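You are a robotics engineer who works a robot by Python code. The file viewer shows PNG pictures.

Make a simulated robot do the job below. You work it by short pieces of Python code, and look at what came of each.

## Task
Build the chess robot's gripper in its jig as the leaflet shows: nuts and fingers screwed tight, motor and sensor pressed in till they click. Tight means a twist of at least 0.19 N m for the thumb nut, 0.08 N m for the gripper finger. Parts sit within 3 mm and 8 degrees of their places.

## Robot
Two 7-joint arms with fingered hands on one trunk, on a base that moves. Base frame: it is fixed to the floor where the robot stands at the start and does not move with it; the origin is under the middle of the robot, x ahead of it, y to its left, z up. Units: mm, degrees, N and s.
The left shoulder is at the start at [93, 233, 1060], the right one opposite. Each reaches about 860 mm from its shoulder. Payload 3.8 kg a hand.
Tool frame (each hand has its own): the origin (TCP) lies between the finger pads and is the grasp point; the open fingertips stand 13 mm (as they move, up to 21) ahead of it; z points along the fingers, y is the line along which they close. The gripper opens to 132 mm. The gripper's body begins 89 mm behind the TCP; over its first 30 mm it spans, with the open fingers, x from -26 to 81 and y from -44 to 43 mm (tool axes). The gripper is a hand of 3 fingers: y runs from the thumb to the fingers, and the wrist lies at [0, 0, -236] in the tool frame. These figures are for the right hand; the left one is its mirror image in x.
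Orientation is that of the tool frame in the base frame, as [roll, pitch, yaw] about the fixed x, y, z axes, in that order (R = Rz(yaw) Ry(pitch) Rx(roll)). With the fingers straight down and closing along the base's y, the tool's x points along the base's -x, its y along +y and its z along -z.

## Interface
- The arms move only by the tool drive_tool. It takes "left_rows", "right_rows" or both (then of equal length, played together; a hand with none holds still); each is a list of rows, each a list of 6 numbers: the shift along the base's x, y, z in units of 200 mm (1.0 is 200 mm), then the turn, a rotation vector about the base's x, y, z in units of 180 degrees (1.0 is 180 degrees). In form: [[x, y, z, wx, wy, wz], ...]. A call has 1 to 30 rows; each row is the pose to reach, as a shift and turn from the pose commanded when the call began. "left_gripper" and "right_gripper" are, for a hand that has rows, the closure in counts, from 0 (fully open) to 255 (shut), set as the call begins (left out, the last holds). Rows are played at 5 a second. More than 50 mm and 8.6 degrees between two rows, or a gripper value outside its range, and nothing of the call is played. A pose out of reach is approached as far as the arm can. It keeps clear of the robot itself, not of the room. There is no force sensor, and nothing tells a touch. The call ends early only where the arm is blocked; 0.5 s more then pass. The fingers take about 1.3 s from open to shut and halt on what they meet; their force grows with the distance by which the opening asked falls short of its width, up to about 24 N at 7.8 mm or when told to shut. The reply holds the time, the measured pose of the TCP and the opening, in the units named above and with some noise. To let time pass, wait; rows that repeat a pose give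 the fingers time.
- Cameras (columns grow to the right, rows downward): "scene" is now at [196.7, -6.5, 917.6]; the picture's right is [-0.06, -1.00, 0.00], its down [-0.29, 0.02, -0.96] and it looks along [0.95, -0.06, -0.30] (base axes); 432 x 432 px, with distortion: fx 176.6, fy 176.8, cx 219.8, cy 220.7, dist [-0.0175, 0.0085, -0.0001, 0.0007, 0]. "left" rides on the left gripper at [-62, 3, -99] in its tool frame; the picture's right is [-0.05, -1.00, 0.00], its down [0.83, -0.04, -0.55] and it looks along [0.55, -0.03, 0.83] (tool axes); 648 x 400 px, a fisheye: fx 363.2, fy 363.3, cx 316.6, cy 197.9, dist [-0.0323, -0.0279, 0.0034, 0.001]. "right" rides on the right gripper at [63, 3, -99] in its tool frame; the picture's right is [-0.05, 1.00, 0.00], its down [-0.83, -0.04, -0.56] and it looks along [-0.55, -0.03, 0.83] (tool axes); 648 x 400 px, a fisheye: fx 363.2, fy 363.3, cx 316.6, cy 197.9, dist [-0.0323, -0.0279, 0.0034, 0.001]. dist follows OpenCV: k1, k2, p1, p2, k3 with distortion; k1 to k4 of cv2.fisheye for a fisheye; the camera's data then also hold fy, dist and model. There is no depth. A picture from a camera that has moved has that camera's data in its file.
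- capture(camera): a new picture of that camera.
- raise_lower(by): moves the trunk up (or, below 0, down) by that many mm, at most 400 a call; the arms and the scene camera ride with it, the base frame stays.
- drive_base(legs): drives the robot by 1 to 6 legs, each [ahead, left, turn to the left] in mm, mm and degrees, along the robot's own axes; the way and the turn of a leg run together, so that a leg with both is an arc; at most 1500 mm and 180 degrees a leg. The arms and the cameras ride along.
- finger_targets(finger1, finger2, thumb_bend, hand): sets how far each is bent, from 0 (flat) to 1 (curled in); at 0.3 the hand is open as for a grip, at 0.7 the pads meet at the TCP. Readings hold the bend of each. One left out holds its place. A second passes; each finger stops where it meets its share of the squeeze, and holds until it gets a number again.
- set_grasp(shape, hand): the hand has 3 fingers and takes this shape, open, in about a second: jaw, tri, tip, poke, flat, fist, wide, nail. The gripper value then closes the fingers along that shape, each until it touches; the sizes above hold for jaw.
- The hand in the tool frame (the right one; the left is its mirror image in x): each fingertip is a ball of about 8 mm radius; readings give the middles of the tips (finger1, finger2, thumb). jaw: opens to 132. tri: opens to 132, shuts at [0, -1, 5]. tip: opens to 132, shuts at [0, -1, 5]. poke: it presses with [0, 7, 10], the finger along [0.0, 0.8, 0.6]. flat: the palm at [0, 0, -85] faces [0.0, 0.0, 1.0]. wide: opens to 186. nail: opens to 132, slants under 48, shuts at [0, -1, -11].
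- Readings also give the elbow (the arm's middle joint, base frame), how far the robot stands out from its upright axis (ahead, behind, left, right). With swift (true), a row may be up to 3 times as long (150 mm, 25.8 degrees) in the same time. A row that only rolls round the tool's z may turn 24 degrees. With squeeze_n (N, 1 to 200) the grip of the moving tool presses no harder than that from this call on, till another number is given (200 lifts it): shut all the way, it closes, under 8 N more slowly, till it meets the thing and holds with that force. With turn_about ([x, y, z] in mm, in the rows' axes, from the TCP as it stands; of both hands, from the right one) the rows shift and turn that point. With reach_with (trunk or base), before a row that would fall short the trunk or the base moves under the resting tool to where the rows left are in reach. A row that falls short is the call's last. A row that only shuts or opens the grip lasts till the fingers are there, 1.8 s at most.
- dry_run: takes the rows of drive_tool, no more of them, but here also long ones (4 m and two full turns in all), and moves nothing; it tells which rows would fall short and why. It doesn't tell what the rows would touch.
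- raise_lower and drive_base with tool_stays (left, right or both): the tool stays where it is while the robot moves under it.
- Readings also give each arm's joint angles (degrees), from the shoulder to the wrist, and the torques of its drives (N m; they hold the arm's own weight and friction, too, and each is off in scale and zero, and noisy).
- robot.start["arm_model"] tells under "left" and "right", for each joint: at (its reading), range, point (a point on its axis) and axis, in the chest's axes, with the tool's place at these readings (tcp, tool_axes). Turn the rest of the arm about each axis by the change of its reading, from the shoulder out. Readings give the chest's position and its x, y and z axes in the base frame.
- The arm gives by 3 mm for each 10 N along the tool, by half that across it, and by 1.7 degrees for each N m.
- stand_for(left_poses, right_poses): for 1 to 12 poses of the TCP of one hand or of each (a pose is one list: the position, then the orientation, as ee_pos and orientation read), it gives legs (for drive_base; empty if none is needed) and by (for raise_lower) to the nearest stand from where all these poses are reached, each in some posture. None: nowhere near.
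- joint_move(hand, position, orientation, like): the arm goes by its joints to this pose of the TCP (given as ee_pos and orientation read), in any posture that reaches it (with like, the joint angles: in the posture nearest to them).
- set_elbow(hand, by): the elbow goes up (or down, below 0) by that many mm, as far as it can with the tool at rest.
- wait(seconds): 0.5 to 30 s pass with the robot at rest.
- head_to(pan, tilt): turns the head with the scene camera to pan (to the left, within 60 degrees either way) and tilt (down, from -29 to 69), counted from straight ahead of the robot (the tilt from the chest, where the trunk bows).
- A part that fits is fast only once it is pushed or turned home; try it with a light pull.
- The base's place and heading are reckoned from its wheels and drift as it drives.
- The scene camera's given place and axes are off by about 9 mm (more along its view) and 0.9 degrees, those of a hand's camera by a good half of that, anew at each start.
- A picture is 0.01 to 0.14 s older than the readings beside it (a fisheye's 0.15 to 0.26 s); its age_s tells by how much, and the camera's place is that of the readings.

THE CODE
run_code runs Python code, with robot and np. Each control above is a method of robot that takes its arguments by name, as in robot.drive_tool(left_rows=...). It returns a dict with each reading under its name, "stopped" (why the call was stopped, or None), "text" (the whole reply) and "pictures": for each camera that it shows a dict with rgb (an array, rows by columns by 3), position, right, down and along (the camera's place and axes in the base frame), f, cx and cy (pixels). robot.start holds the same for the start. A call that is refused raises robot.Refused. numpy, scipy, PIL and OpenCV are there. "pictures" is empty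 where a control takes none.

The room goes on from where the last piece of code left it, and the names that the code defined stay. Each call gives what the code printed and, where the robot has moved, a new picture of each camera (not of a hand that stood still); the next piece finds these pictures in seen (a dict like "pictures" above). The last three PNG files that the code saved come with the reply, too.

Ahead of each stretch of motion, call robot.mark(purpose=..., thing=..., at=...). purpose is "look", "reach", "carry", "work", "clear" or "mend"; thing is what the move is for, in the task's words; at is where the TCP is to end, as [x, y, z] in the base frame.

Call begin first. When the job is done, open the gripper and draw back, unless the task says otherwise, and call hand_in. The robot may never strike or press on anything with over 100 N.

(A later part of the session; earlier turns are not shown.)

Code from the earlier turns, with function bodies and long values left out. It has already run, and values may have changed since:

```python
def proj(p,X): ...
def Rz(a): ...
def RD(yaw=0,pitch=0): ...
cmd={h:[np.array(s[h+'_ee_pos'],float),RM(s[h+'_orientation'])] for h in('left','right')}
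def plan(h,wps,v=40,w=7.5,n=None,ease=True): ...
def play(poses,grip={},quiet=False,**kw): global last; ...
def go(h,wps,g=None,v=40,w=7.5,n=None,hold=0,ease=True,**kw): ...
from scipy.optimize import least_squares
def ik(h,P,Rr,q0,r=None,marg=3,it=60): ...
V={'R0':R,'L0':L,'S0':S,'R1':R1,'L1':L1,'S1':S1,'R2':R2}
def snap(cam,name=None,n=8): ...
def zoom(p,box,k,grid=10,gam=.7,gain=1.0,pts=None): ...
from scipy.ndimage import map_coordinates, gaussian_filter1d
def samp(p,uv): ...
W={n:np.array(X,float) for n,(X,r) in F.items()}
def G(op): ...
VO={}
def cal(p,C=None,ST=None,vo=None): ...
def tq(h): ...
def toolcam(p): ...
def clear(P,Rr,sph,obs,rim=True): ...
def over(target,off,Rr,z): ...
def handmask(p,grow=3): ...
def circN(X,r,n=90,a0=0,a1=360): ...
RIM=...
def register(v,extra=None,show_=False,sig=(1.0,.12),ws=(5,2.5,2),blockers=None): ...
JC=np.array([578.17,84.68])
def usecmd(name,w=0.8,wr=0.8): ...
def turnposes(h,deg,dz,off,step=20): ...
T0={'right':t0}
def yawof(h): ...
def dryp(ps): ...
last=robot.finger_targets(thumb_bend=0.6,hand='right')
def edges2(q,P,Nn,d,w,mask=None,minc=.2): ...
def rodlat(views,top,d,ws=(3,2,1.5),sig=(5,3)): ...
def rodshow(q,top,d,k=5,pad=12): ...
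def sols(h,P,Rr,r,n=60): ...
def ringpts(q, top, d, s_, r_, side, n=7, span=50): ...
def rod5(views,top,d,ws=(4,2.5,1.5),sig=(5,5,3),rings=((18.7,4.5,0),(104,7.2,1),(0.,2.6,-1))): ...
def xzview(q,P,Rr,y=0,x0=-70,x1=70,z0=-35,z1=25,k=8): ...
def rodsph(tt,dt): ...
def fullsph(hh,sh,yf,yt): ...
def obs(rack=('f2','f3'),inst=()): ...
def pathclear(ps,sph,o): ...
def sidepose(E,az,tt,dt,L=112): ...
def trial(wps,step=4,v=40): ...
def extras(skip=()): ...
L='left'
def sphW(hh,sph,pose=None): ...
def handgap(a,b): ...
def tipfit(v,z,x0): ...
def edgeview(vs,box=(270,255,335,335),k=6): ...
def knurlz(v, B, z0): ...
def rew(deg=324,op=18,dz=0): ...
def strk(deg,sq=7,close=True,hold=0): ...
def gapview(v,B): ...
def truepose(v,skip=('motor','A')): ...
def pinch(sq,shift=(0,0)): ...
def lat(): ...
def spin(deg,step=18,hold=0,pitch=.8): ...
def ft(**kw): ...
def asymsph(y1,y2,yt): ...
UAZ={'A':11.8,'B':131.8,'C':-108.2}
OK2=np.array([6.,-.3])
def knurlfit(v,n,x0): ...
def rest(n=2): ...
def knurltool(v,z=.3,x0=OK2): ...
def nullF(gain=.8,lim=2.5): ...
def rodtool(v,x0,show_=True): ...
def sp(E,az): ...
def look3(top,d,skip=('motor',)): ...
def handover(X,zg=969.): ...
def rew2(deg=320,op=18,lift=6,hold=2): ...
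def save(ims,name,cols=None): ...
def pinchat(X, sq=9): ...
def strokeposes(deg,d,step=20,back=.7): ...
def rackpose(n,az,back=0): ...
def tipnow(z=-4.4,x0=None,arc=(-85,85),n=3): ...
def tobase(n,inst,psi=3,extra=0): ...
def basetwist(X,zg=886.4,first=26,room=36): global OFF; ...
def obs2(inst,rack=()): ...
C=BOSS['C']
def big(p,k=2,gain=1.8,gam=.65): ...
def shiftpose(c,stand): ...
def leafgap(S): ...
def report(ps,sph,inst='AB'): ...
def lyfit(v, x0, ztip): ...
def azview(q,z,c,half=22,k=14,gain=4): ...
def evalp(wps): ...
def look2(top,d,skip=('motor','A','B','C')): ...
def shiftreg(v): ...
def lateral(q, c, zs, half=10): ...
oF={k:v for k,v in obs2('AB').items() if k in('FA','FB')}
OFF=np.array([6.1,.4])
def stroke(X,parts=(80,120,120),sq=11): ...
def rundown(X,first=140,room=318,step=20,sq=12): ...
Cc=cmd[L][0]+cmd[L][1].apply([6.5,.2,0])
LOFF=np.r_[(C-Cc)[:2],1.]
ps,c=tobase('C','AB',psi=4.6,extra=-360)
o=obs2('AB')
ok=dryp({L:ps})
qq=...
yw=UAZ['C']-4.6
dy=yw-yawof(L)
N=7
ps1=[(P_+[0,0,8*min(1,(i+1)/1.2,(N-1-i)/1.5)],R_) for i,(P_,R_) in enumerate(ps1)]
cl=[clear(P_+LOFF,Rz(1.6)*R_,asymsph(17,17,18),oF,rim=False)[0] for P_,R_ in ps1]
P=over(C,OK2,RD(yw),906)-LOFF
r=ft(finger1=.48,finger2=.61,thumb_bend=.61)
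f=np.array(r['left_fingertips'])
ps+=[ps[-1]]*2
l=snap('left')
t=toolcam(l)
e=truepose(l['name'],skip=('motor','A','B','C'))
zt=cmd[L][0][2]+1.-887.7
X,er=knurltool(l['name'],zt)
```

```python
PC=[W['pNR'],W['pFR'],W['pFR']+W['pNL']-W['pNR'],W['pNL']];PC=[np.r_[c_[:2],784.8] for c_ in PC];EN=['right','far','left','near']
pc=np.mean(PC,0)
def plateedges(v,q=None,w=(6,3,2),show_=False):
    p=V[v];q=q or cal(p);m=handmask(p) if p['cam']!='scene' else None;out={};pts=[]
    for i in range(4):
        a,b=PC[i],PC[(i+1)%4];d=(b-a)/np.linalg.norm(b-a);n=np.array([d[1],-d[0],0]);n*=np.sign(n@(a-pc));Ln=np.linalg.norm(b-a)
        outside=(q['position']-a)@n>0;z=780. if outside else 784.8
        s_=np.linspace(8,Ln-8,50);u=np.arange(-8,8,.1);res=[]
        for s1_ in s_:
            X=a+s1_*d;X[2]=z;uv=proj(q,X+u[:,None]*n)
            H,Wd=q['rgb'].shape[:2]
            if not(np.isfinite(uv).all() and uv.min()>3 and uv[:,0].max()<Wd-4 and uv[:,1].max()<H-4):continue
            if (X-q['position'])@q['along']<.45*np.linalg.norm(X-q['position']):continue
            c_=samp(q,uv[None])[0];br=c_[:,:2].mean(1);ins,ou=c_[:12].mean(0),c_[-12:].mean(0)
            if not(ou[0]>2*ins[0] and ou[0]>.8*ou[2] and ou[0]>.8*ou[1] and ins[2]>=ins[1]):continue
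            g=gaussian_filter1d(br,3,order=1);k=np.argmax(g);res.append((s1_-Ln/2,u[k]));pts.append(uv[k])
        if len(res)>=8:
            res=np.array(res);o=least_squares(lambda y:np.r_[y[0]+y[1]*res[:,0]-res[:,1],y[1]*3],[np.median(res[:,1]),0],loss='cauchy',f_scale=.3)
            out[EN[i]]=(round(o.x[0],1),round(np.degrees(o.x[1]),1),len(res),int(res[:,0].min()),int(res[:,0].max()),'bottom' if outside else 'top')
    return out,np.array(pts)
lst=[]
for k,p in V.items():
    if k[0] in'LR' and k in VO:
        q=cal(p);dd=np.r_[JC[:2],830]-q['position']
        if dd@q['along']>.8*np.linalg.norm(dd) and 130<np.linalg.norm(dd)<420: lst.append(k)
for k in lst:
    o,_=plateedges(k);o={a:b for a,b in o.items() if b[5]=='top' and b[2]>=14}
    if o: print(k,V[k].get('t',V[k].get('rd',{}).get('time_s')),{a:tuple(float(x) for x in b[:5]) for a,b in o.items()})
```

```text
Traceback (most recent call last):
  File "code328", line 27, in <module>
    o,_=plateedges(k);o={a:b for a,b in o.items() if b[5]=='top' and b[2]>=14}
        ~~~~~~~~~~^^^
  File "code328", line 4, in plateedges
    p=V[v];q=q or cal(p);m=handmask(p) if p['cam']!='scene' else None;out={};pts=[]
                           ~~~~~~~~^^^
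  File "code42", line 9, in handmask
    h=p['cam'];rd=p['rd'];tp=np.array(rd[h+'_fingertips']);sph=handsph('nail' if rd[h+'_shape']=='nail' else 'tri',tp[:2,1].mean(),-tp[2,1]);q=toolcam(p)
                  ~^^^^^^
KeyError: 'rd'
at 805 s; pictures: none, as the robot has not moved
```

```python
_hm=handmask
def handmask(p,*a):
    return _hm(p,*a) if 'rd' in p else np.zeros(p['rgb'].shape[:2],np.uint8)
for k in lst:
    o,_=plateedges(k);o={a:b for a,b in o.items() if b[5]=='top' and b[2]>=14}
    if o: print(k,V[k].get('rd',{}).get('time_s'),{a:tuple(float(x) for x in b[:5]) for a,b in o.items()})
```

```text
11 34.0 {'far': (0.5, -0.2, 20.0, -92.0, 92.0), 'near': (-0.6, 0.3, 27.0, -85.0, 32.0)}
L3 34.0 {'far': (0.1, -0.3, 37.0, -92.0, 43.0), 'near': (0.0, 0.4, 24.0, -47.0, 51.0)}
R12 34.9 {'far': (0.5, -0.1, 25.0, -92.0, 92.0), 'left': (0.3, 0.1, 14.0, -75.0, -35.0), 'near': (-0.1, 0.3, 25.0, -92.0, 35.0)}
R16 42.9 {'far': (0.4, -0.2, 24.0, -92.0, 92.0), 'left': (0.3, 0.1, 15.0, -75.0, -32.0), 'near': (-0.4, 0.5, 26.0, -88.0, 32.0)}
L14 71.4 {'far': (-6.6, -4.7, 15.0, -92.0, 9.0), 'near': (-0.0, 0.0, 15.0, -62.0, 92.0)}
L15 72.7 {'far': (-4.2, -3.1, 14.0, -88.0, 13.0), 'near': (-0.0, 0.0, 17.0, -66.0, 92.0)}
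L17 77.5 {'far': (0.3, -0.1, 20.0, -92.0, 9.0), 'near': (-0.0, -0.1, 19.0, -62.0, 92.0)}
L20 86.7 {'far': (-0.0, 0.0, 30.0, -17.0, 92.0)}
R20 96.6 {'far': (0.3, -0.2, 38.0, -92.0, 92.0), 'left': (0.3, 0.0, 20.0, -75.0, -10.0)}
R25 111.9 {'far': (0.5, -0.1, 23.0, -92.0, 92.0), 'left': (0.8, 0.3, 18.0, -75.0, 32.0), 'near': (0.1, -0.0, 30.0, -17.0, 92.0)}
R32 130.8 {'right': (-0.0, -0.2, 19.0, -75.0, -13.0), 'left': (0.1, -0.2, 21.0, -75.0, -1.0)}
R34 135.4 {'left': (-0.0, -0.0, 14.0, -75.0, 1.0)}
R35 137.8 {'right': (-0.0, 0.0, 25.0, -75.0, 75.0), 'far': (-0.0, -0.0, 19.0, -92.0, 92.0), 'left': (-0.0, -0.3, 23.0, -75.0, -1.0)}
R39 148.3 {'far': (-0.1, -0.2, 22.0, 5.0, 92.0), 'near': (0.3, -0.2, 35.0, -35.0, 92.0)}
R40 148.3 {'far': (-0.1, -0.2, 22.0, 5.0, 92.0), 'near': (0.3, -0.2, 35.0, -35.0, 92.0)}
R41 149.7 {'far': (-0.4, 0.2, 23.0, -92.0, 92.0), 'near': (0.2, -0.1, 35.0, -35.0, 92.0)}
R43 152.0 {'far': (0.0, 0.1, 22.0, -92.0, 92.0), 'near': (0.1, -0.0, 35.0, -35.0, 92.0)}
R45 155.7 {'far': (0.0, -0.1, 23.0, 5.0, 92.0), 'near': (0.2, 0.0, 33.0, -28.0, 92.0)}
R49 168.5 {'left': (0.3, 0.0, 16.0, -75.0, -29.0)}
R50 169.9 {'left': (0.2, 0.1, 15.0, -75.0, -32.0)}
R51 169.9 {'left': (0.2, 0.1, 15.0, -75.0, -32.0)}
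R53 174.8 {'right': (3.8, -2.4, 20.0, -7.0, 75.0), 'far': (0.1, -0.1, 27.0, -92.0, 92.0), 'left': (0.5, 0.3, 25.0, -75.0, 35.0)}
R59 191.0 {'far': (0.2, -0.2, 27.0, -92.0, 92.0), 'left': (0.8, 0.0, 14.0, -75.0, 75.0), 'near': (-0.7, -0.2, 38.0, -92.0, 47.0)}
R60 192.5 {'far': (0.5, -0.0, 25.0, -92.0, 92.0), 'near': (-0.9, -0.0, 38.0, -92.0, 47.0)}
R61 193.5 {'far': (0.4, -0.1, 26.0, -92.0, 92.0), 'near': (-0.8, -0.1, 37.0, -88.0, 47.0)}
R62 197.0 {'far': (0.5, -0.3, 28.0, -92.0, 92.0), 'left': (0.2, -0.1, 15.0, 32.0, 75.0), 'near': (0.1, -0.3, 34.0, -92.0, 32.0)}
R63 199.0 {'left': (0.6, -0.0, 25.0, -57.0, 75.0)}
L24 199.0 {'far': (0.3, 0.1, 25.0, -88.0, 5.0), 'near': (-0.0, -0.0, 27.0, -20.0, 92.0)}
R67 209.1 {'right': (0.1, 0.4, 18.0, -75.0, 75.0), 'far': (0.2, 0.1, 15.0, -92.0, 92.0), 'left': (0.3, 0.0, 19.0, -75.0, -1.0)}
R68 211.2 {'right': (0.2, 0.4, 15.0, -75.0, 75.0), 'left': (0.2, 0.0, 18.0, -75.0, -1.0)}
R69 213.5 {'right': (0.2, 0.4, 14.0, -75.0, -35.0), 'far': (0.1, -0.0, 15.0, -92.0, 92.0), 'left': (0.5, 0.5, 16.0, -75.0, 1.0)}
R70 216.6 {'right': (0.6, 0.3, 30.0, -75.0, 75.0), 'far': (0.1, -0.2, 21.0, -92.0, 92.0), 'left': (-0.6, -0.9, 23.0, -75.0, -1.0)}
R74 229.2 {'right': (1.7, 1.5, 21.0, -69.0, -7.0), 'left': (1.1, 0.5, 23.0, -75.0, 38.0)}
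R75 232.5 {'right': (3.4, -1.0, 18.0, -66.0, -10.0), 'left': (1.0, 0.4, 22.0, -75.0, 38.0)}
R76 234.5 {'right': (1.2, 0.2, 20.0, -66.0, -7.0), 'left': (0.7, 0.6, 23.0, -75.0, 38.0)}
L29 296.3 {'far': (0.6, 0.2, 23.0, 1.0, 92.0), 'left': (-0.0, 0.0, 17.0, -75.0, -26.0)}
L31 299.2 {'far': (0.8, -0.0, 22.0, 5.0, 92.0), 'left': (-0.0, -0.0, 17.0, -75.0, -26.0)}
L34 344.9 {'left': (0.4, 0.4, 24.0, -75.0, 57.0), 'near': (-0.1, 0.1, 22.0, -66.0, 73.0)}
L37 354.2 {'far': (0.7, 0.7, 15.0, 28.0, 81.0), 'left': (0.3, 0.3, 32.0, -32.0, 75.0)}
R88 411.8 {'far': (-4.4, 1.2, 29.0, -17.0, 92.0), 'near': (6.8, -0.1, 19.0, -92.0, -20.0)}
R89 412.3 {'far': (-0.7, 0.2, 26.0, -5.0, 92.0), 'near': (0.7, 0.2, 19.0, -92.0, 92.0)}
R100 447.1 {'far': (2.2, 1.3, 22.0, -92.0, 73.0), 'left': (0.4, 0.2, 17.0, 26.0, 75.0), 'near': (-0.7, 0.0, 17.0, -92.0, -32.0)}
R105 463.1 {'right': (6.9, 0.2, 14.0, -16.0, 75.0), 'left': (-2.0, 0.2, 16.0, 29.0, 75.0), 'near': (-0.7, 0.1, 18.0, -92.0, -28.0)}
R110 478.7 {'far': (0.7, 0.0, 27.0, -92.0, 92.0), 'left': (-1.9, 0.2, 17.0, 26.0, 75.0), 'near': (-0.8, -0.0, 17.0, -92.0, -32.0)}
R111 481.2 {'far': (0.2, -0.1, 27.0, -39.0, 58.0)}
R116 489.2 {'left': (-1.3, 0.3, 29.0, -44.0, 75.0), 'near': (0.5, -0.2, 21.0, -92.0, 92.0)}
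R121 505.7 {'left': (-1.4, 0.7, 17.0, -75.0, -26.0)}
L46 505.7 {'far': (0.4, 0.1, 38.0, -62.0, 92.0), 'near': (0.7, 0.2, 32.0, -88.0, 39.0)}
R122 507.2 {'left': (-1.3, 0.5, 16.0, -75.0, -29.0)}
L47 507.2 {'far': (0.7, 0.1, 34.0, -88.0, 92.0), 'left': (-1.5, 1.0, 16.0, -75.0, -29.0), 'near': (0.2, 0.3, 34.0, -51.0, 73.0)}
R123 510.9 {'left': (-1.6, 0.6, 16.0, -75.0, -29.0)}
L48 510.9 {'far': (0.9, 0.0, 34.0, -92.0, 92.0), 'left': (-1.7, 0.8, 16.0, -75.0, -29.0), 'near': (0.0, 0.3, 34.0, -51.0, 73.0)}
L50 514.8 {'left': (-1.5, 0.7, 47.0, -75.0, 69.0)}
R124 514.8 {'left': (-0.9, 0.4, 16.0, -75.0, -29.0)}
L52 518.9 {'far': (1.0, 0.4, 24.0, -77.0, 54.0)}
R125 518.9 {'far': (-0.2, -0.1, 14.0, -66.0, 92.0), 'left': (-1.1, 0.4, 16.0, -75.0, -29.0)}
L53 521.8 {'left': (-1.6, 0.8, 24.0, -29.0, 75.0)}
R126 521.8 {'far': (-0.0, -0.3, 14.0, -66.0, 92.0), 'left': (-1.9, 0.1, 16.0, -75.0, -29.0)}
L54 526.3 {'far': (0.2, 0.2, 15.0, 13.0, 92.0), 'left': (-1.4, 0.7, 41.0, -75.0, 63.0)}
R127 526.3 {'far': (-0.4, -0.1, 14.0, -66.0, 92.0), 'left': (-1.2, 0.4, 16.0, -75.0, -29.0)}
R128 531.6 {'far': (0.4, -0.1, 33.0, -85.0, 35.0)}
L55 531.6 {'far': (0.3, -0.4, 21.0, -92.0, -17.0), 'left': (-0.9, -0.7, 19.0, -20.0, 75.0), 'near': (-0.0, 0.0, 24.0, -92.0, -5.0)}
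R129 540.8 {'far': (0.6, 0.3, 32.0, -81.0, 35.0)}
L56 540.8 {'far': (0.6, -0.1, 21.0, -92.0, -17.0), 'left': (2.4, -3.8, 15.0, -13.0, 75.0), 'near': (-0.1, 0.5, 21.0, -92.0, -1.0)}
L57 545.3 {'far': (-0.0, 0.1, 19.0, -92.0, 92.0), 'left': (-1.6, 0.7, 38.0, -75.0, 60.0)}
R130 550.2 {'far': (0.9, -0.0, 33.0, -85.0, 35.0)}
L58 550.2 {'far': (1.2, 0.1, 21.0, -92.0, -17.0), 'left': (-1.8, 0.5, 21.0, -29.0, 75.0), 'near': (-0.5, 0.6, 22.0, -92.0, -1.0)}
R131 554.8 {'far': (0.8, -0.1, 33.0, -81.0, 39.0)}
R132 558.4 {'far': (1.1, -0.1, 32.0, -81.0, 39.0)}
R134 588.8 {'far': (0.8, -0.1, 33.0, -85.0, 35.0)}
L75 597.1 {'left': (-0.3, 0.2, 30.0, -75.0, 66.0)}
R135 597.1 {'far': (-0.6, 0.9, 31.0, -81.0, 32.0), 'near': (0.9, 0.4, 15.0, -85.0, 47.0)}
L82 623.0 {'far': (-0.6, 0.9, 18.0, 28.0, 92.0), 'near': (1.6, 0.8, 48.0, -92.0, 92.0)}
R139 626.1 {'left': (-0.8, 0.8, 19.0, 20.0, 75.0)}
L83 626.1 {'far': (-0.2, 0.7, 18.0, 28.0, 92.0), 'near': (1.7, 0.8, 35.0, -92.0, 62.0)}
R140 629.6 {'left': (-0.6, 0.7, 22.0, -29.0, 75.0)}
L84 629.6 {'far': (-0.5, 0.9, 18.0, 28.0, 92.0), 'near': (1.5, 0.8, 35.0, -92.0, 39.0)}
L90 671.9 {'far': (-0.0, 0.0, 25.0, 1.0, 92.0), 'near': (1.6, 0.8, 19.0, -28.0, 51.0)}
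L94 683.6 {'far': (-0.8, 0.8, 29.0, -92.0, 92.0), 'left': (-0.3, 1.0, 22.0, -75.0, 7.0)}
R146 690.6 {'near': (-0.4, -0.2, 18.0, -69.0, -5.0)}
L95 690.6 {'far': (-0.7, 0.8, 27.0, -92.0, 92.0), 'left': (-0.3, 1.1, 23.0, -75.0, 7.0)}
L96 701.3 {'far': (-0.6, 0.8, 27.0, -13.0, 92.0), 'near': (1.6, 0.9, 31.0, -92.0, 20.0)}
R147 701.3 {'near': (1.8, 0.1, 19.0, -73.0, -5.0)}
L97 710.3 {'far': (-0.3, 0.2, 18.0, -13.0, 92.0), 'near': (1.6, 0.6, 31.0, -92.0, 20.0)}
R153 727.6 {'near': (0.8, 1.6, 24.0, -92.0, -5.0)}
L98 727.6 {'far': (-0.2, 0.9, 22.0, -88.0, 92.0), 'left': (-0.3, 1.3, 32.0, -75.0, 60.0)}
R154 728.7 {'near': (2.0, -0.2, 25.0, -85.0, 5.0)}
L99 728.7 {'far': (-1.2, 0.3, 23.0, -88.0, 92.0), 'left': (-0.5, 0.8, 32.0, -75.0, 60.0)}
R155 731.8 {'near': (1.7, -0.2, 23.0, -73.0, 9.0)}
L100 731.8 {'far': (-1.2, 0.3, 22.0, -88.0, 92.0), 'left': (-0.4, 0.8, 32.0, -75.0, 60.0)}
L101 733.4 {'far': (-1.5, 0.4, 17.0, -66.0, 92.0), 'left': (2.3, 0.6, 39.0, -75.0, 63.0)}
R157 746.4 {'near': (3.0, -0.2, 25.0, -77.0, 13.0)}
L106 774.4 {'far': (-0.9, 0.4, 25.0, -92.0, 73.0), 'left': (2.4, 0.6, 34.0, -75.0, 63.0)}
L107 797.9 {'near': (-1.6, -1.6, 42.0, -92.0, 62.0)}
at 805 s; pictures: none, as the robot has not moved
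```

```python
def hreg(v,off,rz=2.):
    usecmd(v,w=.5,wr=.5);q=cal(V[v],vo=np.zeros(6));pos=q['position'];new=Rz(rz).apply(pos-C)+C+off
    VO[v]=np.r_[new-pos,0,0,rz];register(v,extra=extras(('motor','A','B','C'))+[circN([*JC[:2],878.2],10.4,30)+(0,)],sig=(3,.25),ws=(5,3,2,1.5))
ims=[]
for v in('L106','L107','L108','L109','L110'):
    hreg(v,np.array([1.,1.,1.]));o,pts=plateedges(v);print('   ',{a:(tuple(float(x) for x in b[:5]),b[5]) for a,b in o.items()})
    q=cal(V[v]);allp=np.vstack([e[0] for e in extras(('motor','A','B','C'))]+[circN(RIM[:3],RIM[4],90)[0]]+[PC[i]+np.linspace(0,1,30)[:,None]*(PC[(i+1)%4]-PC[i]) for i in range(4)])
    ims.append(zoom(q,(100,0,600,330),3,0,gain=2.2,gam=.6,pts=proj(q,allp)))
save([ims[0]],'a.png');save([ims[1]],'b.png');save([ims[4]],'c.png')
```

```text
L106 reg [ 0.67 -0.23  1.93 -0.05 -0.09  2.  ] n 243 med px 0.25
    {'far': ((1.3, -1.6, 15.0, -92.0, 77.0), 'top'), 'left': ((0.3, -1.5, 38.0, -75.0, 66.0), 'top')}
L107 reg [ 3.22  2.16  1.8  -0.22 -0.25  2.07] n 213 med px 0.25
    {'far': ((1.7, -1.9, 12.0, -92.0, 92.0), 'top'), 'near': ((-1.6, -1.6, 42.0, -92.0, 62.0), 'top')}
L108 reg [ 1.65  1.72  1.46 -0.16 -0.26  1.84] n 212 med px 0.28
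    {'far': ((2.2, -1.6, 9.0, -92.0, 92.0), 'top'), 'near': ((-1.8, -1.4, 41.0, -92.0, 62.0), 'top')}
L109 reg [ 3.49  1.45  1.48 -0.25 -0.04  1.81] n 185 med px 0.27
    {'far': ((-0.0, -0.0, 9.0, -92.0, 92.0), 'top'), 'left': ((-0.3, -1.7, 8.0, -60.0, -35.0), 'top'), 'near': ((-1.7, -1.5, 42.0, -92.0, 62.0), 'top')}
L110 reg [ 2.79 -0.57  1.16  0.23  0.41  2.56] n 155 med px 0.25
    {'far': ((1.2, -1.7, 11.0, -92.0, 92.0), 'top'), 'left': ((-0.0, -0.0, 19.0, 20.0, 75.0), 'top'), 'near': ((-1.5, -2.1, 22.0, -92.0, -5.0), 'top')}
at 805 s; pictures: a.png, b.png, c.png
```

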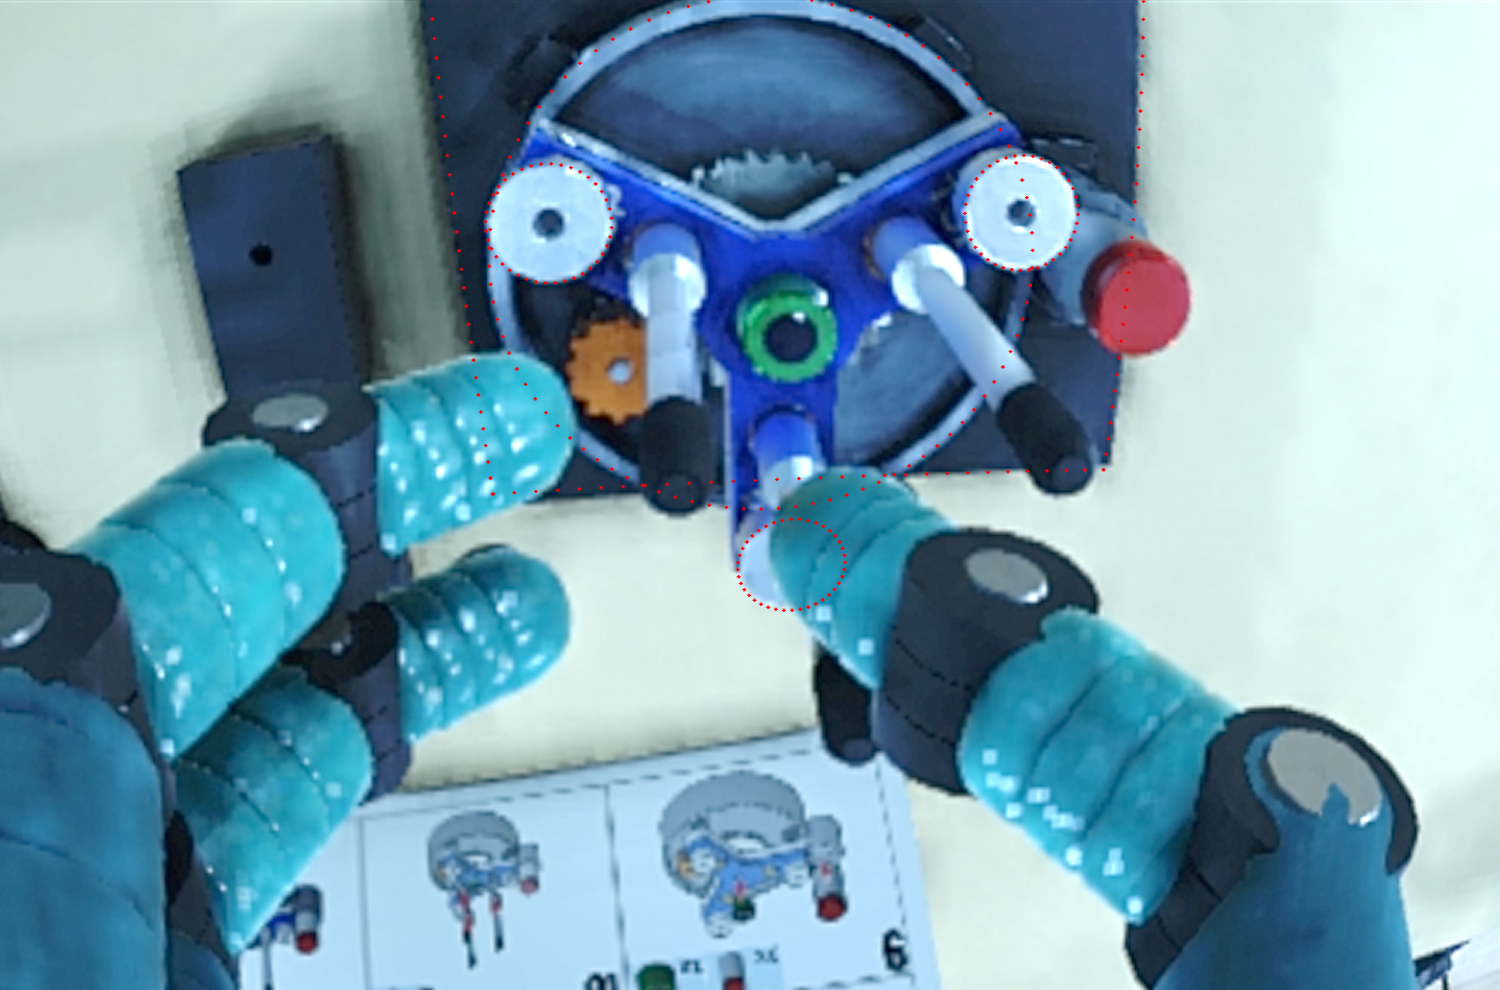

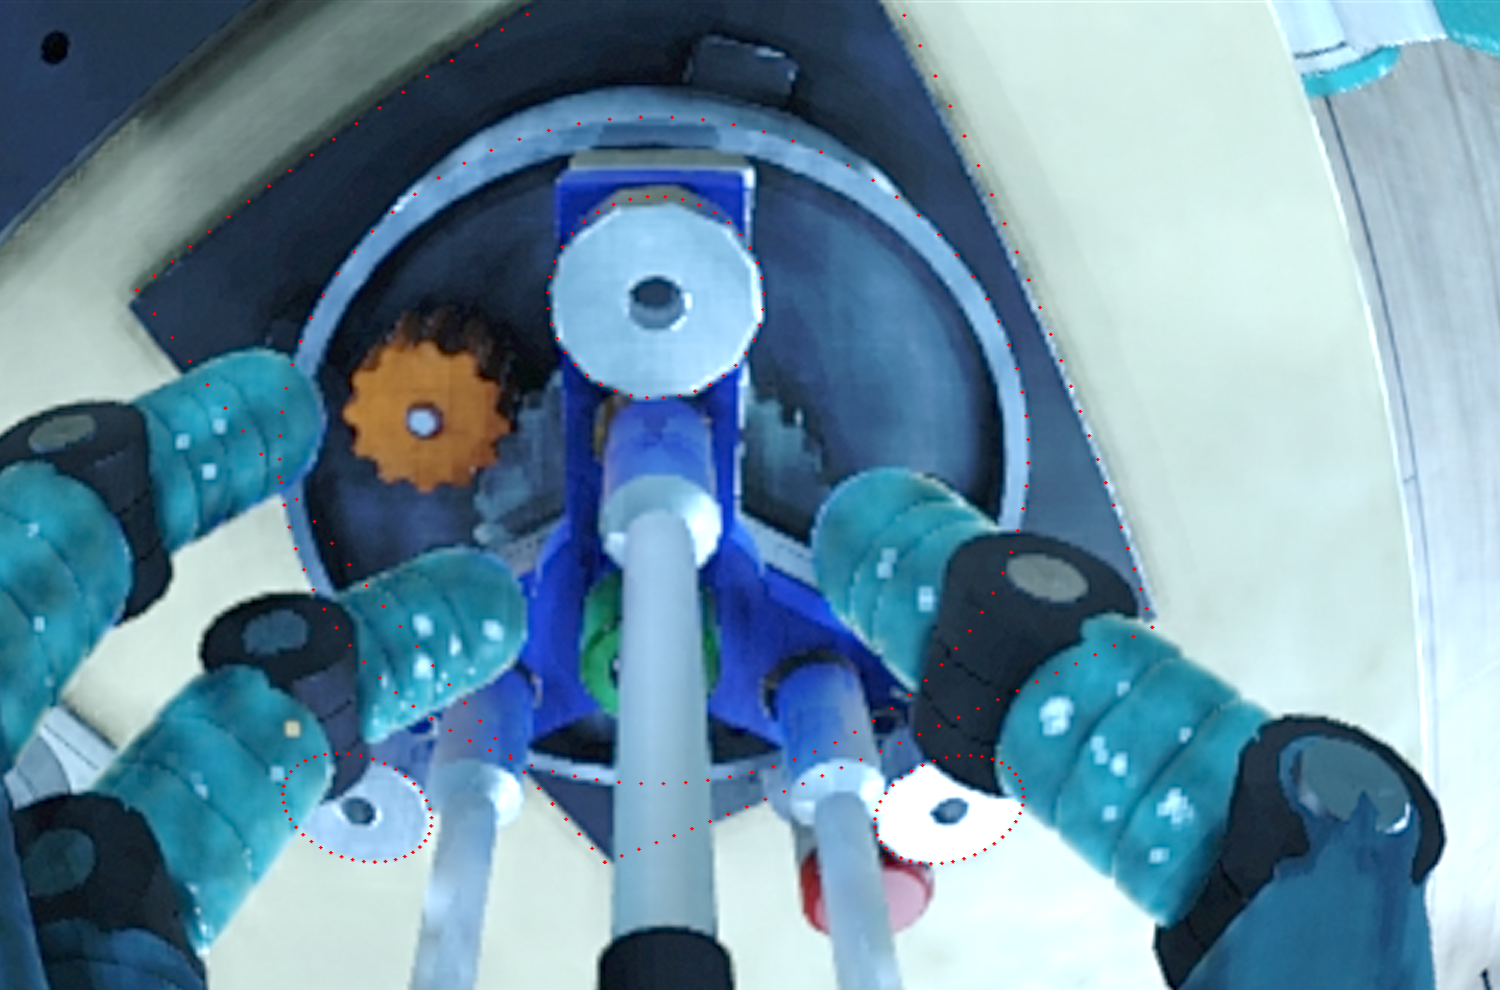

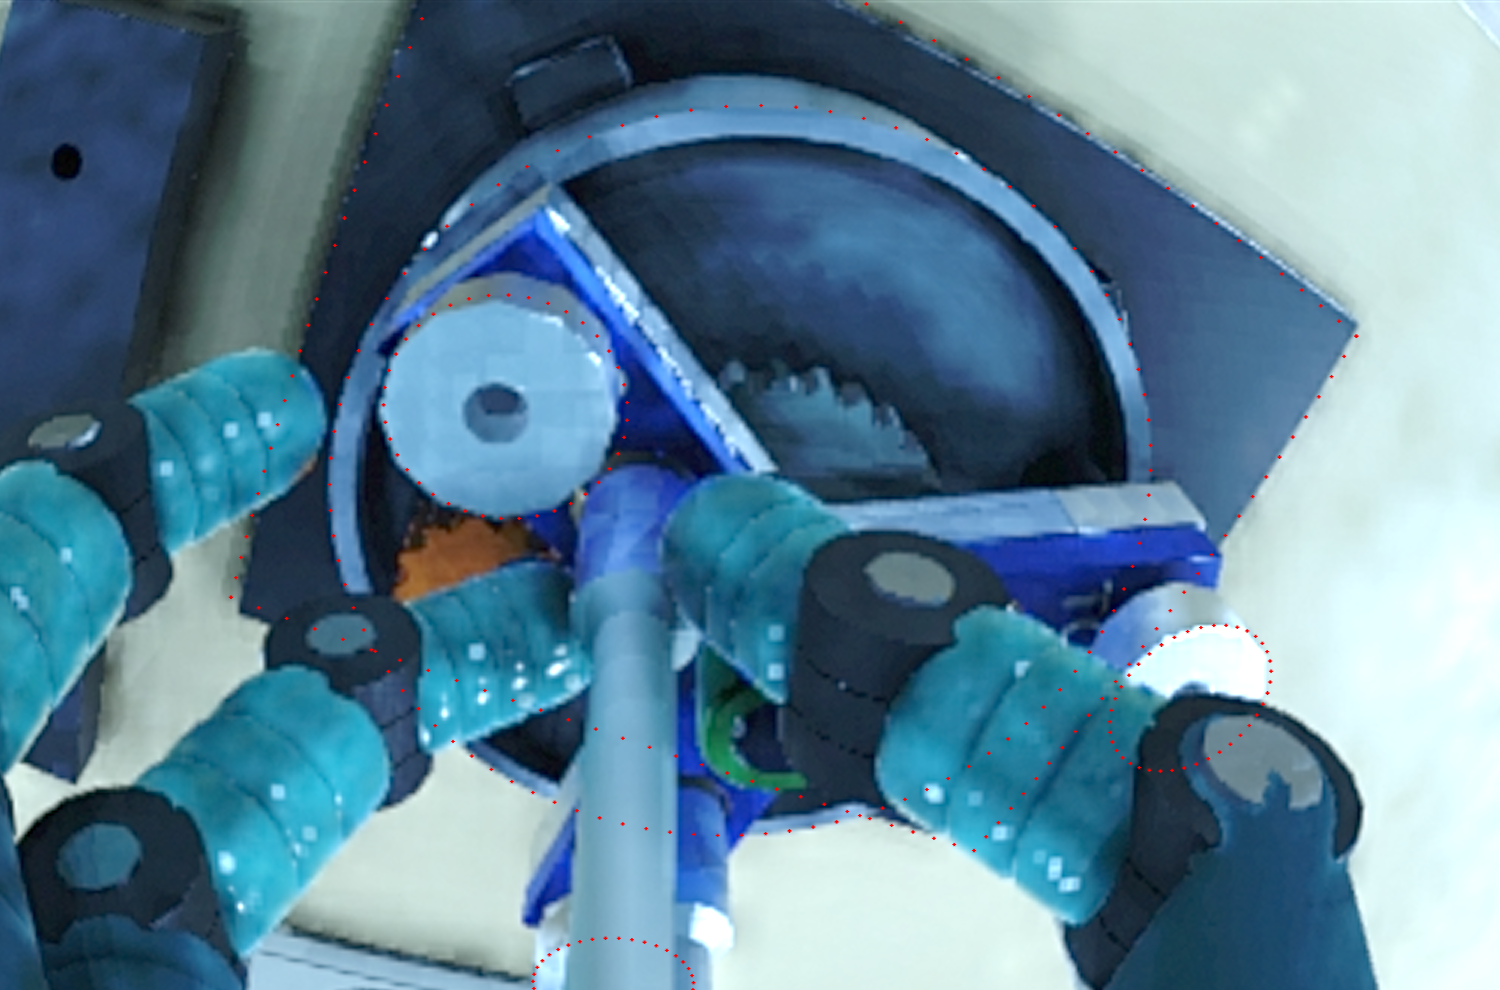

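```python
robot.mark(purpose='clear',thing='gripper finger',at=[cmd[L][0][0],cmd[L][0][1],908])
pR0=snap('right')
r=ft(finger2=.6,thumb_bend=.6);f=np.array(r['left_fingertips']);assert f[1,1]>19 and f[2,1]<-19
l=snap('left',n=4);X,e=knurltool(l['name'],cmd[L][0][2]+.6-887.7,[6.5,2.]);print(X,e)
P0,R0=cmd[L];rodc=P0+R0.apply([X[0],X[1],0]);u=Rz(12).apply([1,0,0.]);th=np.array([f[2,0],f[2,1],0])
Pp=rodc-(4+9.2+2.)*u-R0.apply(th);Pp[2]=908;print(Pp-P0)
ps=plan(L,[(P0+[0,0,12],None),(P0+.45*(Pp-P0)*[1,1,0]+[0,0,20]-3*u,None),(Pp,None)],v=9);ps+=[ps[-1]]
LO=np.r_[(C-rodc)[:2],1.];o=obs2('ABC');print([clear(P_+LO,Rz(2)*R_,asymsph(45,24.5,24.3),o) for P_,R_ in ps])
```

```text
R161 tcp [584.31 -68.24 940.01] err [-0.69  1.76  0.01] rot err [ 0.   -0.27 -0.19] tips [[12.2, 19.1, -10.9], [-12.2, 18.3, -11.3], [-0.1, -21.5, -11.5]] 20.8
ft 806.2 [[-12.2, 43.6, 4.7], [12.5, 25.3, 4.9], [0.8, -24.7, 3.5]] [0.48, 0.6, 0.6] t7 0.007 [ 0.2 -0.1  0.1] None
L111 tcp [561.18  53.14 887.7 ] err [-1.73 -0.07  1.4 ] rot err [-0.35  0.09  0.19] tips [[-12.2, 43.6, 4.7], [12.5, 25.3, 4.9], [0.8, -24.7, 3.5]] 54.6
[ 5.72  1.33 -0.8 ] 0.08383720139371187
[  2.82 -22.88  21.7 ]
[(6.9, 'FB'), (6.9, 'FB'), (8.4, 'FCk'), (6.9, 'FCk'), (3.7, 'FC'), (2.7, 'FC'), (2.7, 'FC')]
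at 806 s; pictures: scene, right, left
```

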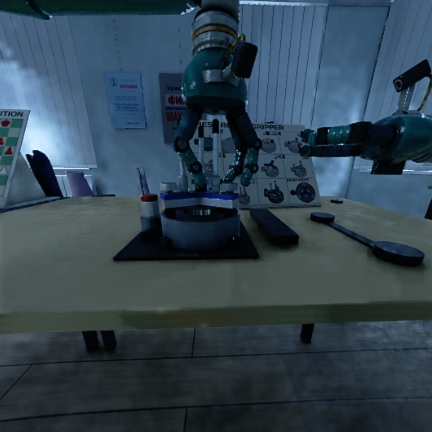

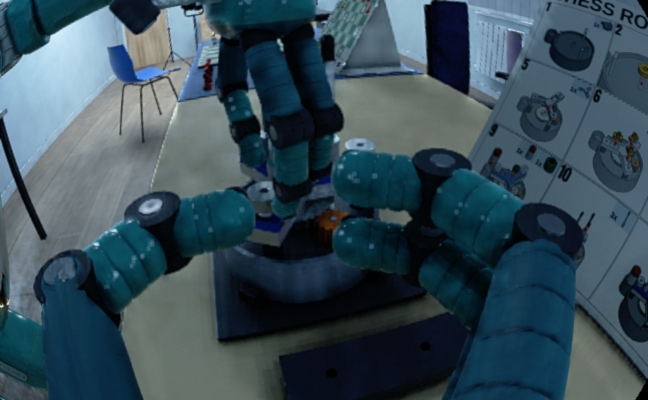

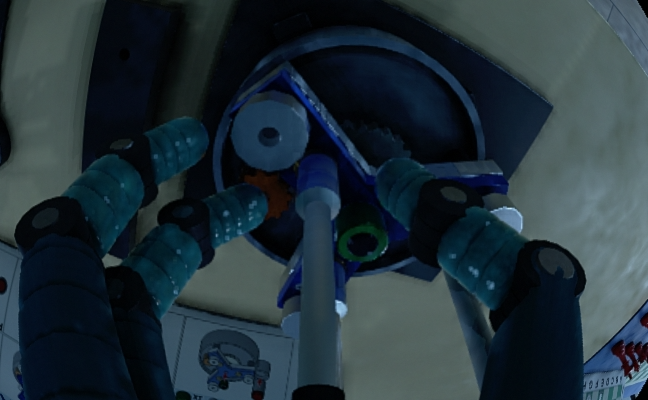

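```python
robot.mark(purpose='mend',thing='housing',at=(Pp+6*u).tolist())
play({L:ps},quiet=True);T0[L]=tq(L)
def hstate(off):
    l=snap('left',n=4);v=l['name'];hreg(v,off,rz=hstate.rz);hstate.rz=VO[v][5];o,_=plateedges(v);print('   ',{a:(tuple(float(x) for x in b[:5]),b[5]) for a,b in o.items()});return o
hstate.rz=2.
o=hstate(LO)
tot=0
for st in(3.,1.5,1.2):
    tot+=st;go(L,[(Pp+tot*u,None)],v=1.5,ease=False,quiet=True);F=lat();print('push',tot,F,last['left_fingertips'][2])
    o=hstate(LO-u*max(0,tot-3.5))
    if np.linalg.norm(F[:2])>9 or ('near' in o and o['near'][0]>-.7): break
p=snap('right')
save([zoom(V[v],(200,100,440,350),3,20,gain=1.8,gam=.6) for v in('R160',p['name'])],'a.png')
```

```text
L112 tcp [563.88  30.62 908.72] err [-1.86  0.28  0.72] rot err [-0.43  0.25  0.1 ] tips [[-12.2, 43.6, 4.7], [12.5, 25.3, 4.9], [0.8, -24.7, 3.5]] 54.6
L112 reg [ 2.06  0.83  1.24  0.01 -0.01  2.06] n 230 med px 0.27
    {'far': ((2.3, -1.7, 11.0, -54.0, 92.0), 'top'), 'left': ((1.2, -1.8, 15.0, 23.0, 75.0), 'top'), 'near': ((-2.0, -1.8, 26.0, -92.0, 32.0), 'top')}
push 3.0 [ 0.5 -0.4  0.4] [0.8, -24.7, 3.5]
L113 tcp [567.87  30.98 908.3 ] err [-0.8   0.02  0.3 ] rot err [-0.45  0.14  0.08] tips [[-12.2, 43.6, 4.7], [12.5, 25.3, 4.9], [0.8, -24.7, 3.5]] 54.6
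L113 reg [-0.21 -0.73  1.03  0.12 -0.1   2.06] n 226 med px 0.26
    {'far': ((2.3, -1.4, 10.0, -54.0, 92.0), 'top'), 'left': ((-0.0, -0.0, 15.0, 29.0, 75.0), 'top'), 'near': ((-1.9, -1.6, 27.0, -92.0, 32.0), 'top')}
push 4.5 [ 0.1 -0.4  0.2] [0.8, -24.7, 3.5]
L114 tcp [567.58  31.76 908.98] err [-2.55  0.48  0.98] rot err [-0.45  0.16  0.17] tips [[-12.2, 43.6, 4.7], [12.5, 25.3, 4.9], [0.8, -24.7, 3.5]] 54.6
L114 reg [ 1.72 -0.81  0.73  0.14 -0.12  2.09] n 231 med px 0.27
    {'far': ((3.3, -1.2, 8.0, -51.0, 92.0), 'top'), 'left': ((1.4, -1.6, 15.0, 32.0, 75.0), 'top'), 'near': ((-2.1, -2.0, 22.0, -92.0, -5.0), 'top')}
push 5.7 [-0.9 -0.7  0.1] [0.0, -25.8, 4.1]
L115 tcp [569.57  30.47 908.78] err [-1.73 -1.06  0.78] rot err [-0.42  0.18  0.13] tips [[-12.2, 43.6, 4.7], [12.5, 25.3, 4.9], [0.0, -25.8, 4.1]] 55.5
L115 reg [ 1.66  0.14  0.87  0.11 -0.14  2.01] n 234 med px 0.27
    {'far': ((3.8, -0.4, 9.0, -51.0, 92.0), 'top'), 'left': ((1.3, -1.5, 15.0, 32.0, 75.0), 'top'), 'near': ((-2.2, -1.9, 24.0, -92.0, 1.0), 'top')}
R162 tcp [584.2  -68.53 940.04] err [-0.8   1.47  0.04] rot err [ 0.02 -0.28 -0.19] tips [[12.2, 19.1, -10.9], [-12.2, 18.3, -11.3], [-0.1, -21.5, -11.5]] 20.8
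at 809 s; pictures: scene, left, a.png
```

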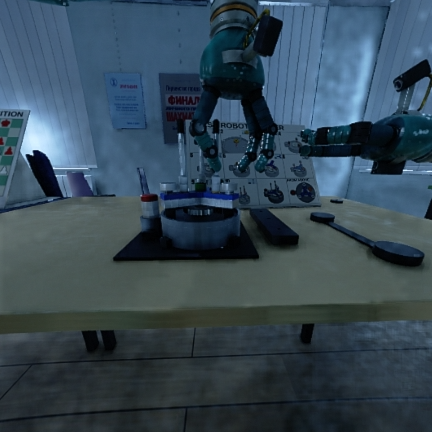

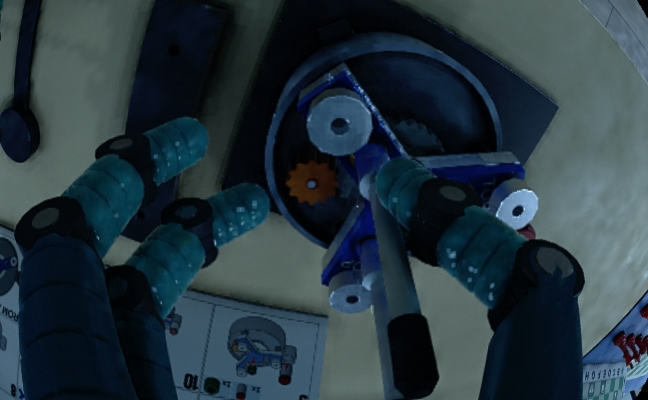

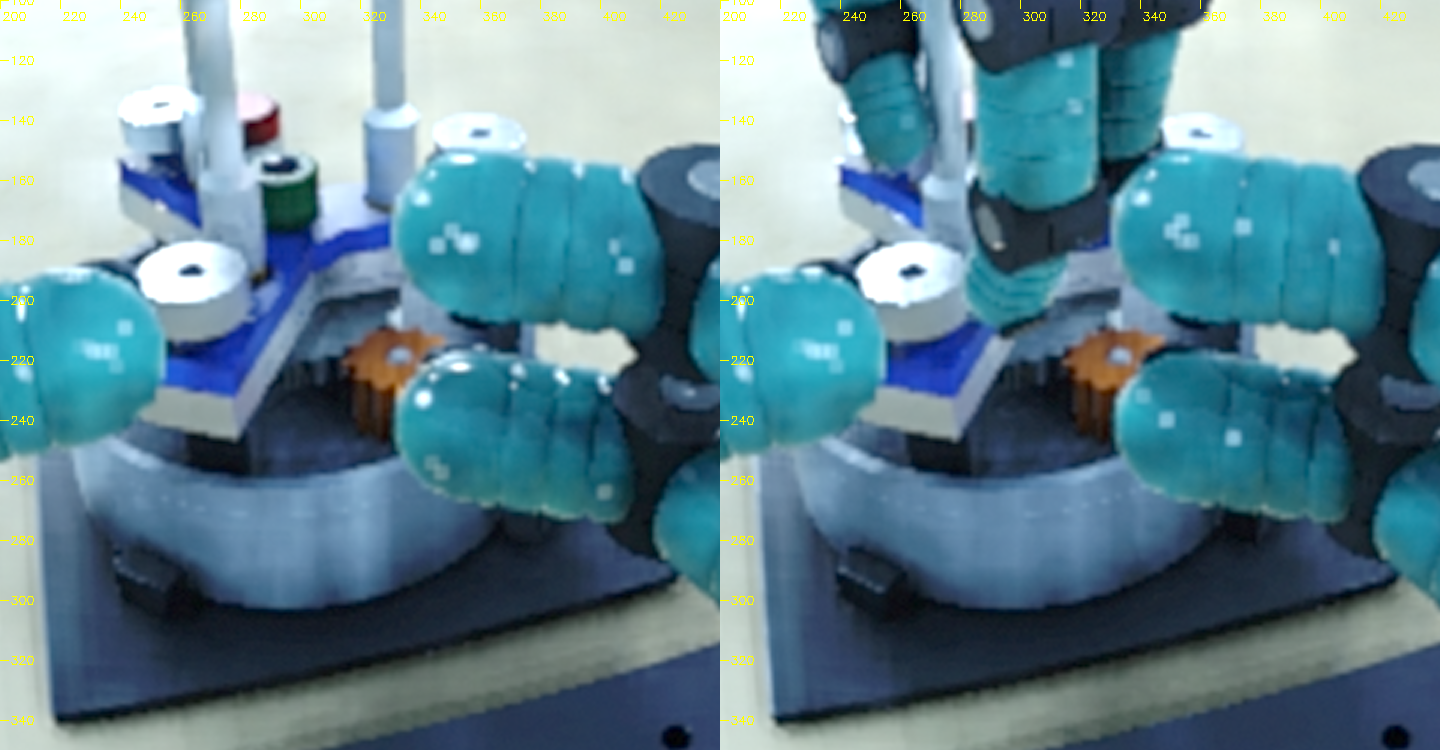

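```python
u2=Rz(18).apply([1,0,0.]);Pb=cmd[L][0].copy();tot=0;mv_=0.
for st in(2.,1.5,1.2,1.,1.,1.):
    tot+=st;go(L,[(Pb+tot*u2,None)],v=2.1,ease=False,quiet=True);F=lat();print('push',tot,F,last['left_fingertips'][2])
    o=hstate(LO-u*mv_)
    if 'near' in o: mv_=(o['near'][0]+2.1)*1.4
    if np.linalg.norm(F[:2])>10 or 'near' not in o or o['near'][0]>-.7: break
p=snap('right')
save([zoom(V[v],(200,100,440,350),3,20,gain=1.8,gam=.6) for v in('R162',p['name'])],'a.png')
```

```text
push 2.0 [-2.8 -1.3  0.2] [0.0, -25.8, 4.1]
L116 tcp [570.31  30.66 909.2 ] err [-2.9  -1.49  1.2 ] rot err [-0.44  0.15  0.15] tips [[-12.2, 43.6, 4.7], [12.5, 25.3, 4.9], [0.0, -25.8, 4.1]] 55.7
L116 reg [ 1.89 -0.33  0.87  0.04 -0.07  2.02] n 236 med px 0.26
    {'far': ((3.4, -0.2, 10.0, -54.0, 92.0), 'top'), 'left': ((1.2, -1.6, 16.0, 29.0, 75.0), 'top'), 'near': ((-2.1, -1.9, 22.0, -92.0, -9.0), 'top')}
push 3.5 [-5.4 -1.8  0.2] [-0.2, -25.4, 4.0]
L117 tcp [570.56  31.17 909.03] err [-4.07 -1.44  1.03] rot err [-0.45  0.22  0.19] tips [[-12.2, 43.6, 4.7], [12.5, 25.3, 4.9], [-0.2, -25.4, 4.0]] 55.0
L117 reg [ 0.74 -0.3   0.77  0.16 -0.13  1.97] n 232 med px 0.26
    {'far': ((4.5, 0.3, 10.0, -54.0, 92.0), 'top'), 'left': ((1.5, -1.7, 16.0, 29.0, 75.0), 'top'), 'near': ((-2.1, -1.7, 16.0, -92.0, 17.0), 'top')}
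push 4.7 [-6.6 -3.1  0.4] [0.4, -26.3, 4.2]
L118 tcp [572.34  32.39 907.98] err [-3.44 -0.59 -0.02] rot err [-0.5   0.24  0.18] tips [[-12.2, 43.6, 4.7], [12.5, 25.3, 4.9], [0.4, -26.3, 4.2]] 55.9
L118 reg [ 0.43 -1.87  1.14  0.27 -0.07  2.07] n 235 med px 0.26
    {'far': ((4.7, 0.3, 9.0, -51.0, 92.0), 'top'), 'left': ((1.6, -1.5, 16.0, 16.0, 75.0), 'top'), 'near': ((-2.1, -1.8, 27.0, -92.0, 13.0), 'top')}
push 5.7 [-4.4 -2.   0.2] [0.3, -24.3, 2.7]
L119 tcp [573.76  32.13 907.99] err [-2.97 -1.16 -0.01] rot err [-0.42  0.28  0.2 ] tips [[-12.2, 43.6, 4.7], [12.5, 25.3, 4.9], [0.3, -24.3, 2.7]] 53.9
L119 reg [-1.53 -0.    2.26  0.08  0.12  1.38] n 238 med px 0.27
    {'far': ((3.5, 1.5, 11.0, -54.0, 92.0), 'top'), 'left': ((1.5, -0.8, 14.0, 29.0, 75.0), 'top'), 'near': ((-1.1, -1.1, 19.0, -92.0, 17.0), 'top')}
push 6.7 [-0.9  0.1 -0.3] [0.2, -28.5, 6.7]
L120 tcp [577.8   34.57 908.93] err [0.12 0.98 0.93] rot err [-0.4   0.14  0.2 ] tips [[-12.2, 43.6, 4.7], [12.5, 25.3, 4.9], [0.2, -28.5, 6.7]] 57.6
L120 reg [-0.32  1.15  2.57 -0.13  0.79  1.31] n 223 med px 0.29
    {'far': ((1.6, 1.2, 12.0, -54.0, 92.0), 'top'), 'left': ((2.2, -0.3, 14.0, 29.0, 75.0), 'top'), 'near': ((1.7, -1.0, 14.0, -88.0, 5.0), 'top')}
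R163 tcp [584.21 -68.33 940.03] err [-0.79  1.67  0.03] rot err [ 0.02 -0.28 -0.19] tips [[12.2, 19.1, -10.9], [-12.2, 18.3, -11.3], [-0.1, -21.5, -11.5]] 20.8
at 813 s; pictures: scene, left, a.png
```

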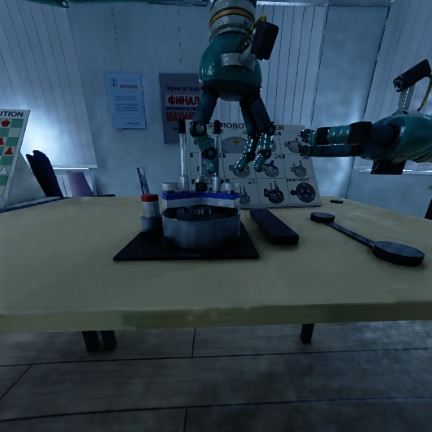

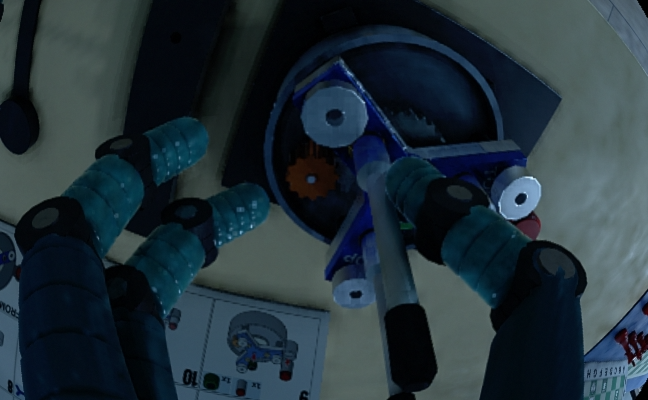

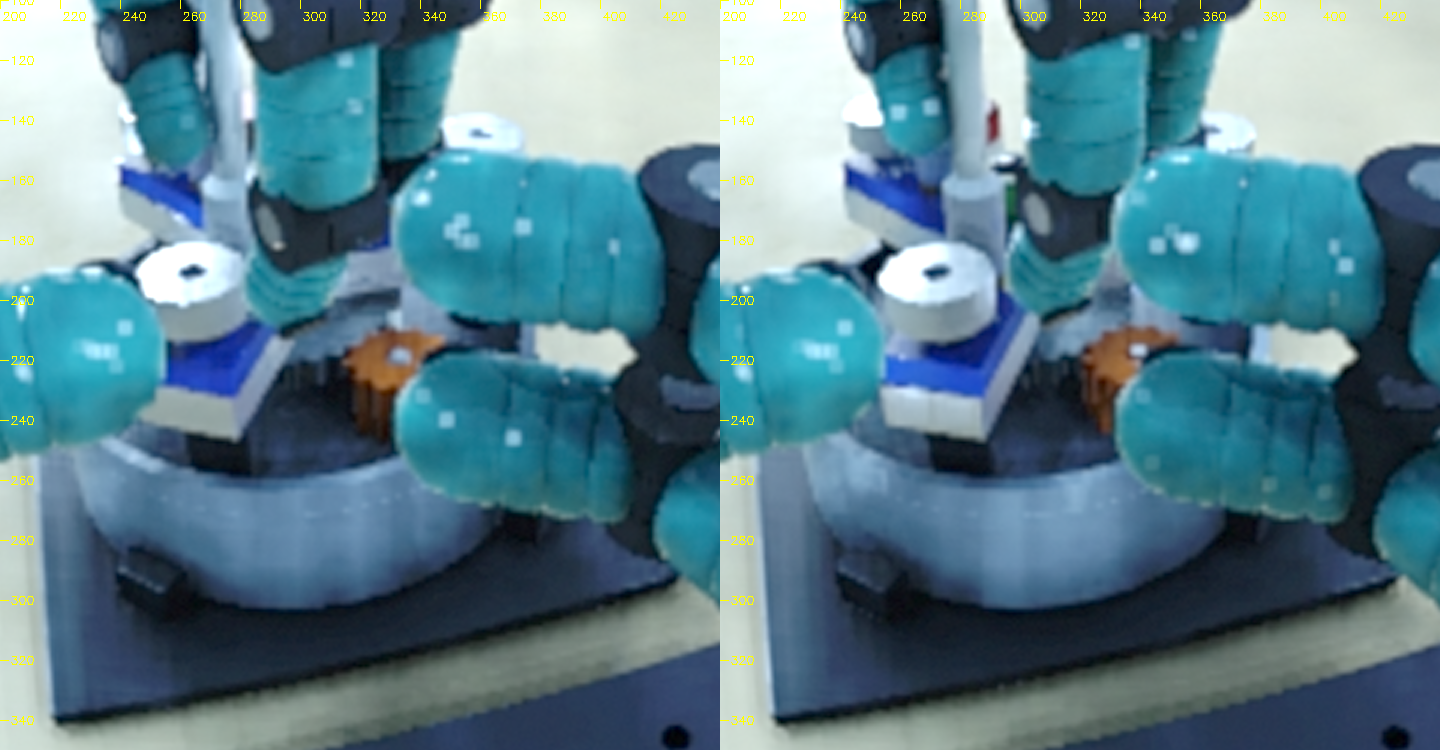

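```python
P0,R0=cmd[L];dw=R0.apply([-7.,-3.,0]);LO2=LO-u*4.2
ps=plan(L,[(P0+dw+[0,0,3],None),(P0+1.3*dw+[0,0,40],None),(P0+1.3*dw+[0,0,100],None)],v=16);ps+=[ps[-1]]*2
o=obs2('ABC');cl=[clear(P_+LO2,Rz(1)*R_,asymsph(45,25,25),o) for P_,R_ in ps];print(clear(P0+LO2,Rz(1)*R0,asymsph(45,25,28.5),o),cl)
robot.mark(purpose='clear',thing='housing',at=ps[-1][0].tolist())
play({L:ps[:1]},quiet=True);print(lat(),last['left_fingertips'])
play({L:ps[1:]},quiet=True);print(lat(),last['left_fingertips'])
o=hstate(LO2);v='L%d'%max(int(k[1:]) for k in V if k[0]=='L');q=cal(V[v])
allp=np.vstack([e[0] for e in extras(('motor','A','B','C'))]+[circN(RIM[:3],RIM[4],90)[0]]+[PC[i]+np.linspace(0,1,30)[:,None]*(PC[(i+1)%4]-PC[i]) for i in range(4)])
save([zoom(q,(170,0,520,260),4,0,gain=2.2,gam=.6,pts=proj(q,allp))],'a.png')
p=snap('right');save([zoom(p,(200,20,440,350),4,20,gain=1.8,gam=.6)],'b.png')
```

```text
(-3.6, 'FC') [(-0.5, 'FC'), (3.1, 'FC'), (4.1, 'FC'), (4.3, 'FC'), (4.3, 'FC'), (4.8, 'FC'), (12.8, 'FC'), (22.7, 'FC'), (26.6, 'FC'), (26.6, 'FC'), (26.6, 'FC')]
[ 0.7 -0.2  0.5] [[-12.2, 43.6, 4.7], [12.5, 25.3, 4.9], [0.4, -25.1, 1.0]]
[ 0.4 -0.1  1.2] [[-12.2, 43.6, 4.7], [12.5, 25.3, 4.9], [-0.4, -26.2, 3.4]]
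L121 tcp [ 565.16   32.01 1008.77] err [-2.72 -0.21  0.77] rot err [-0.5   0.14  0.11] tips [[-12.2, 43.6, 4.7], [12.5, 25.3, 4.9], [-0.4, -26.2, 3.4]] 55.3
L121 reg [-5.27  0.1   2.25  0.29 -0.13 -0.28] n 283 med px 0.25
    {'far': ((0.2, 0.8, 19.0, -92.0, 47.0), 'top'), 'left': ((2.8, 0.2, 24.0, -29.0, 75.0), 'top'), 'near': ((2.5, 2.0, 31.0, -92.0, 20.0), 'top')}
R164 tcp [584.29 -68.43 939.93] err [-0.71  1.57 -0.07] rot err [ 0.01 -0.26 -0.19] tips [[12.2, 19.1, -10.9], [-12.2, 18.3, -11.3], [-0.1, -21.5, -11.5]] 20.8
at 816 s; pictures: scene, left, a.png, b.png
```

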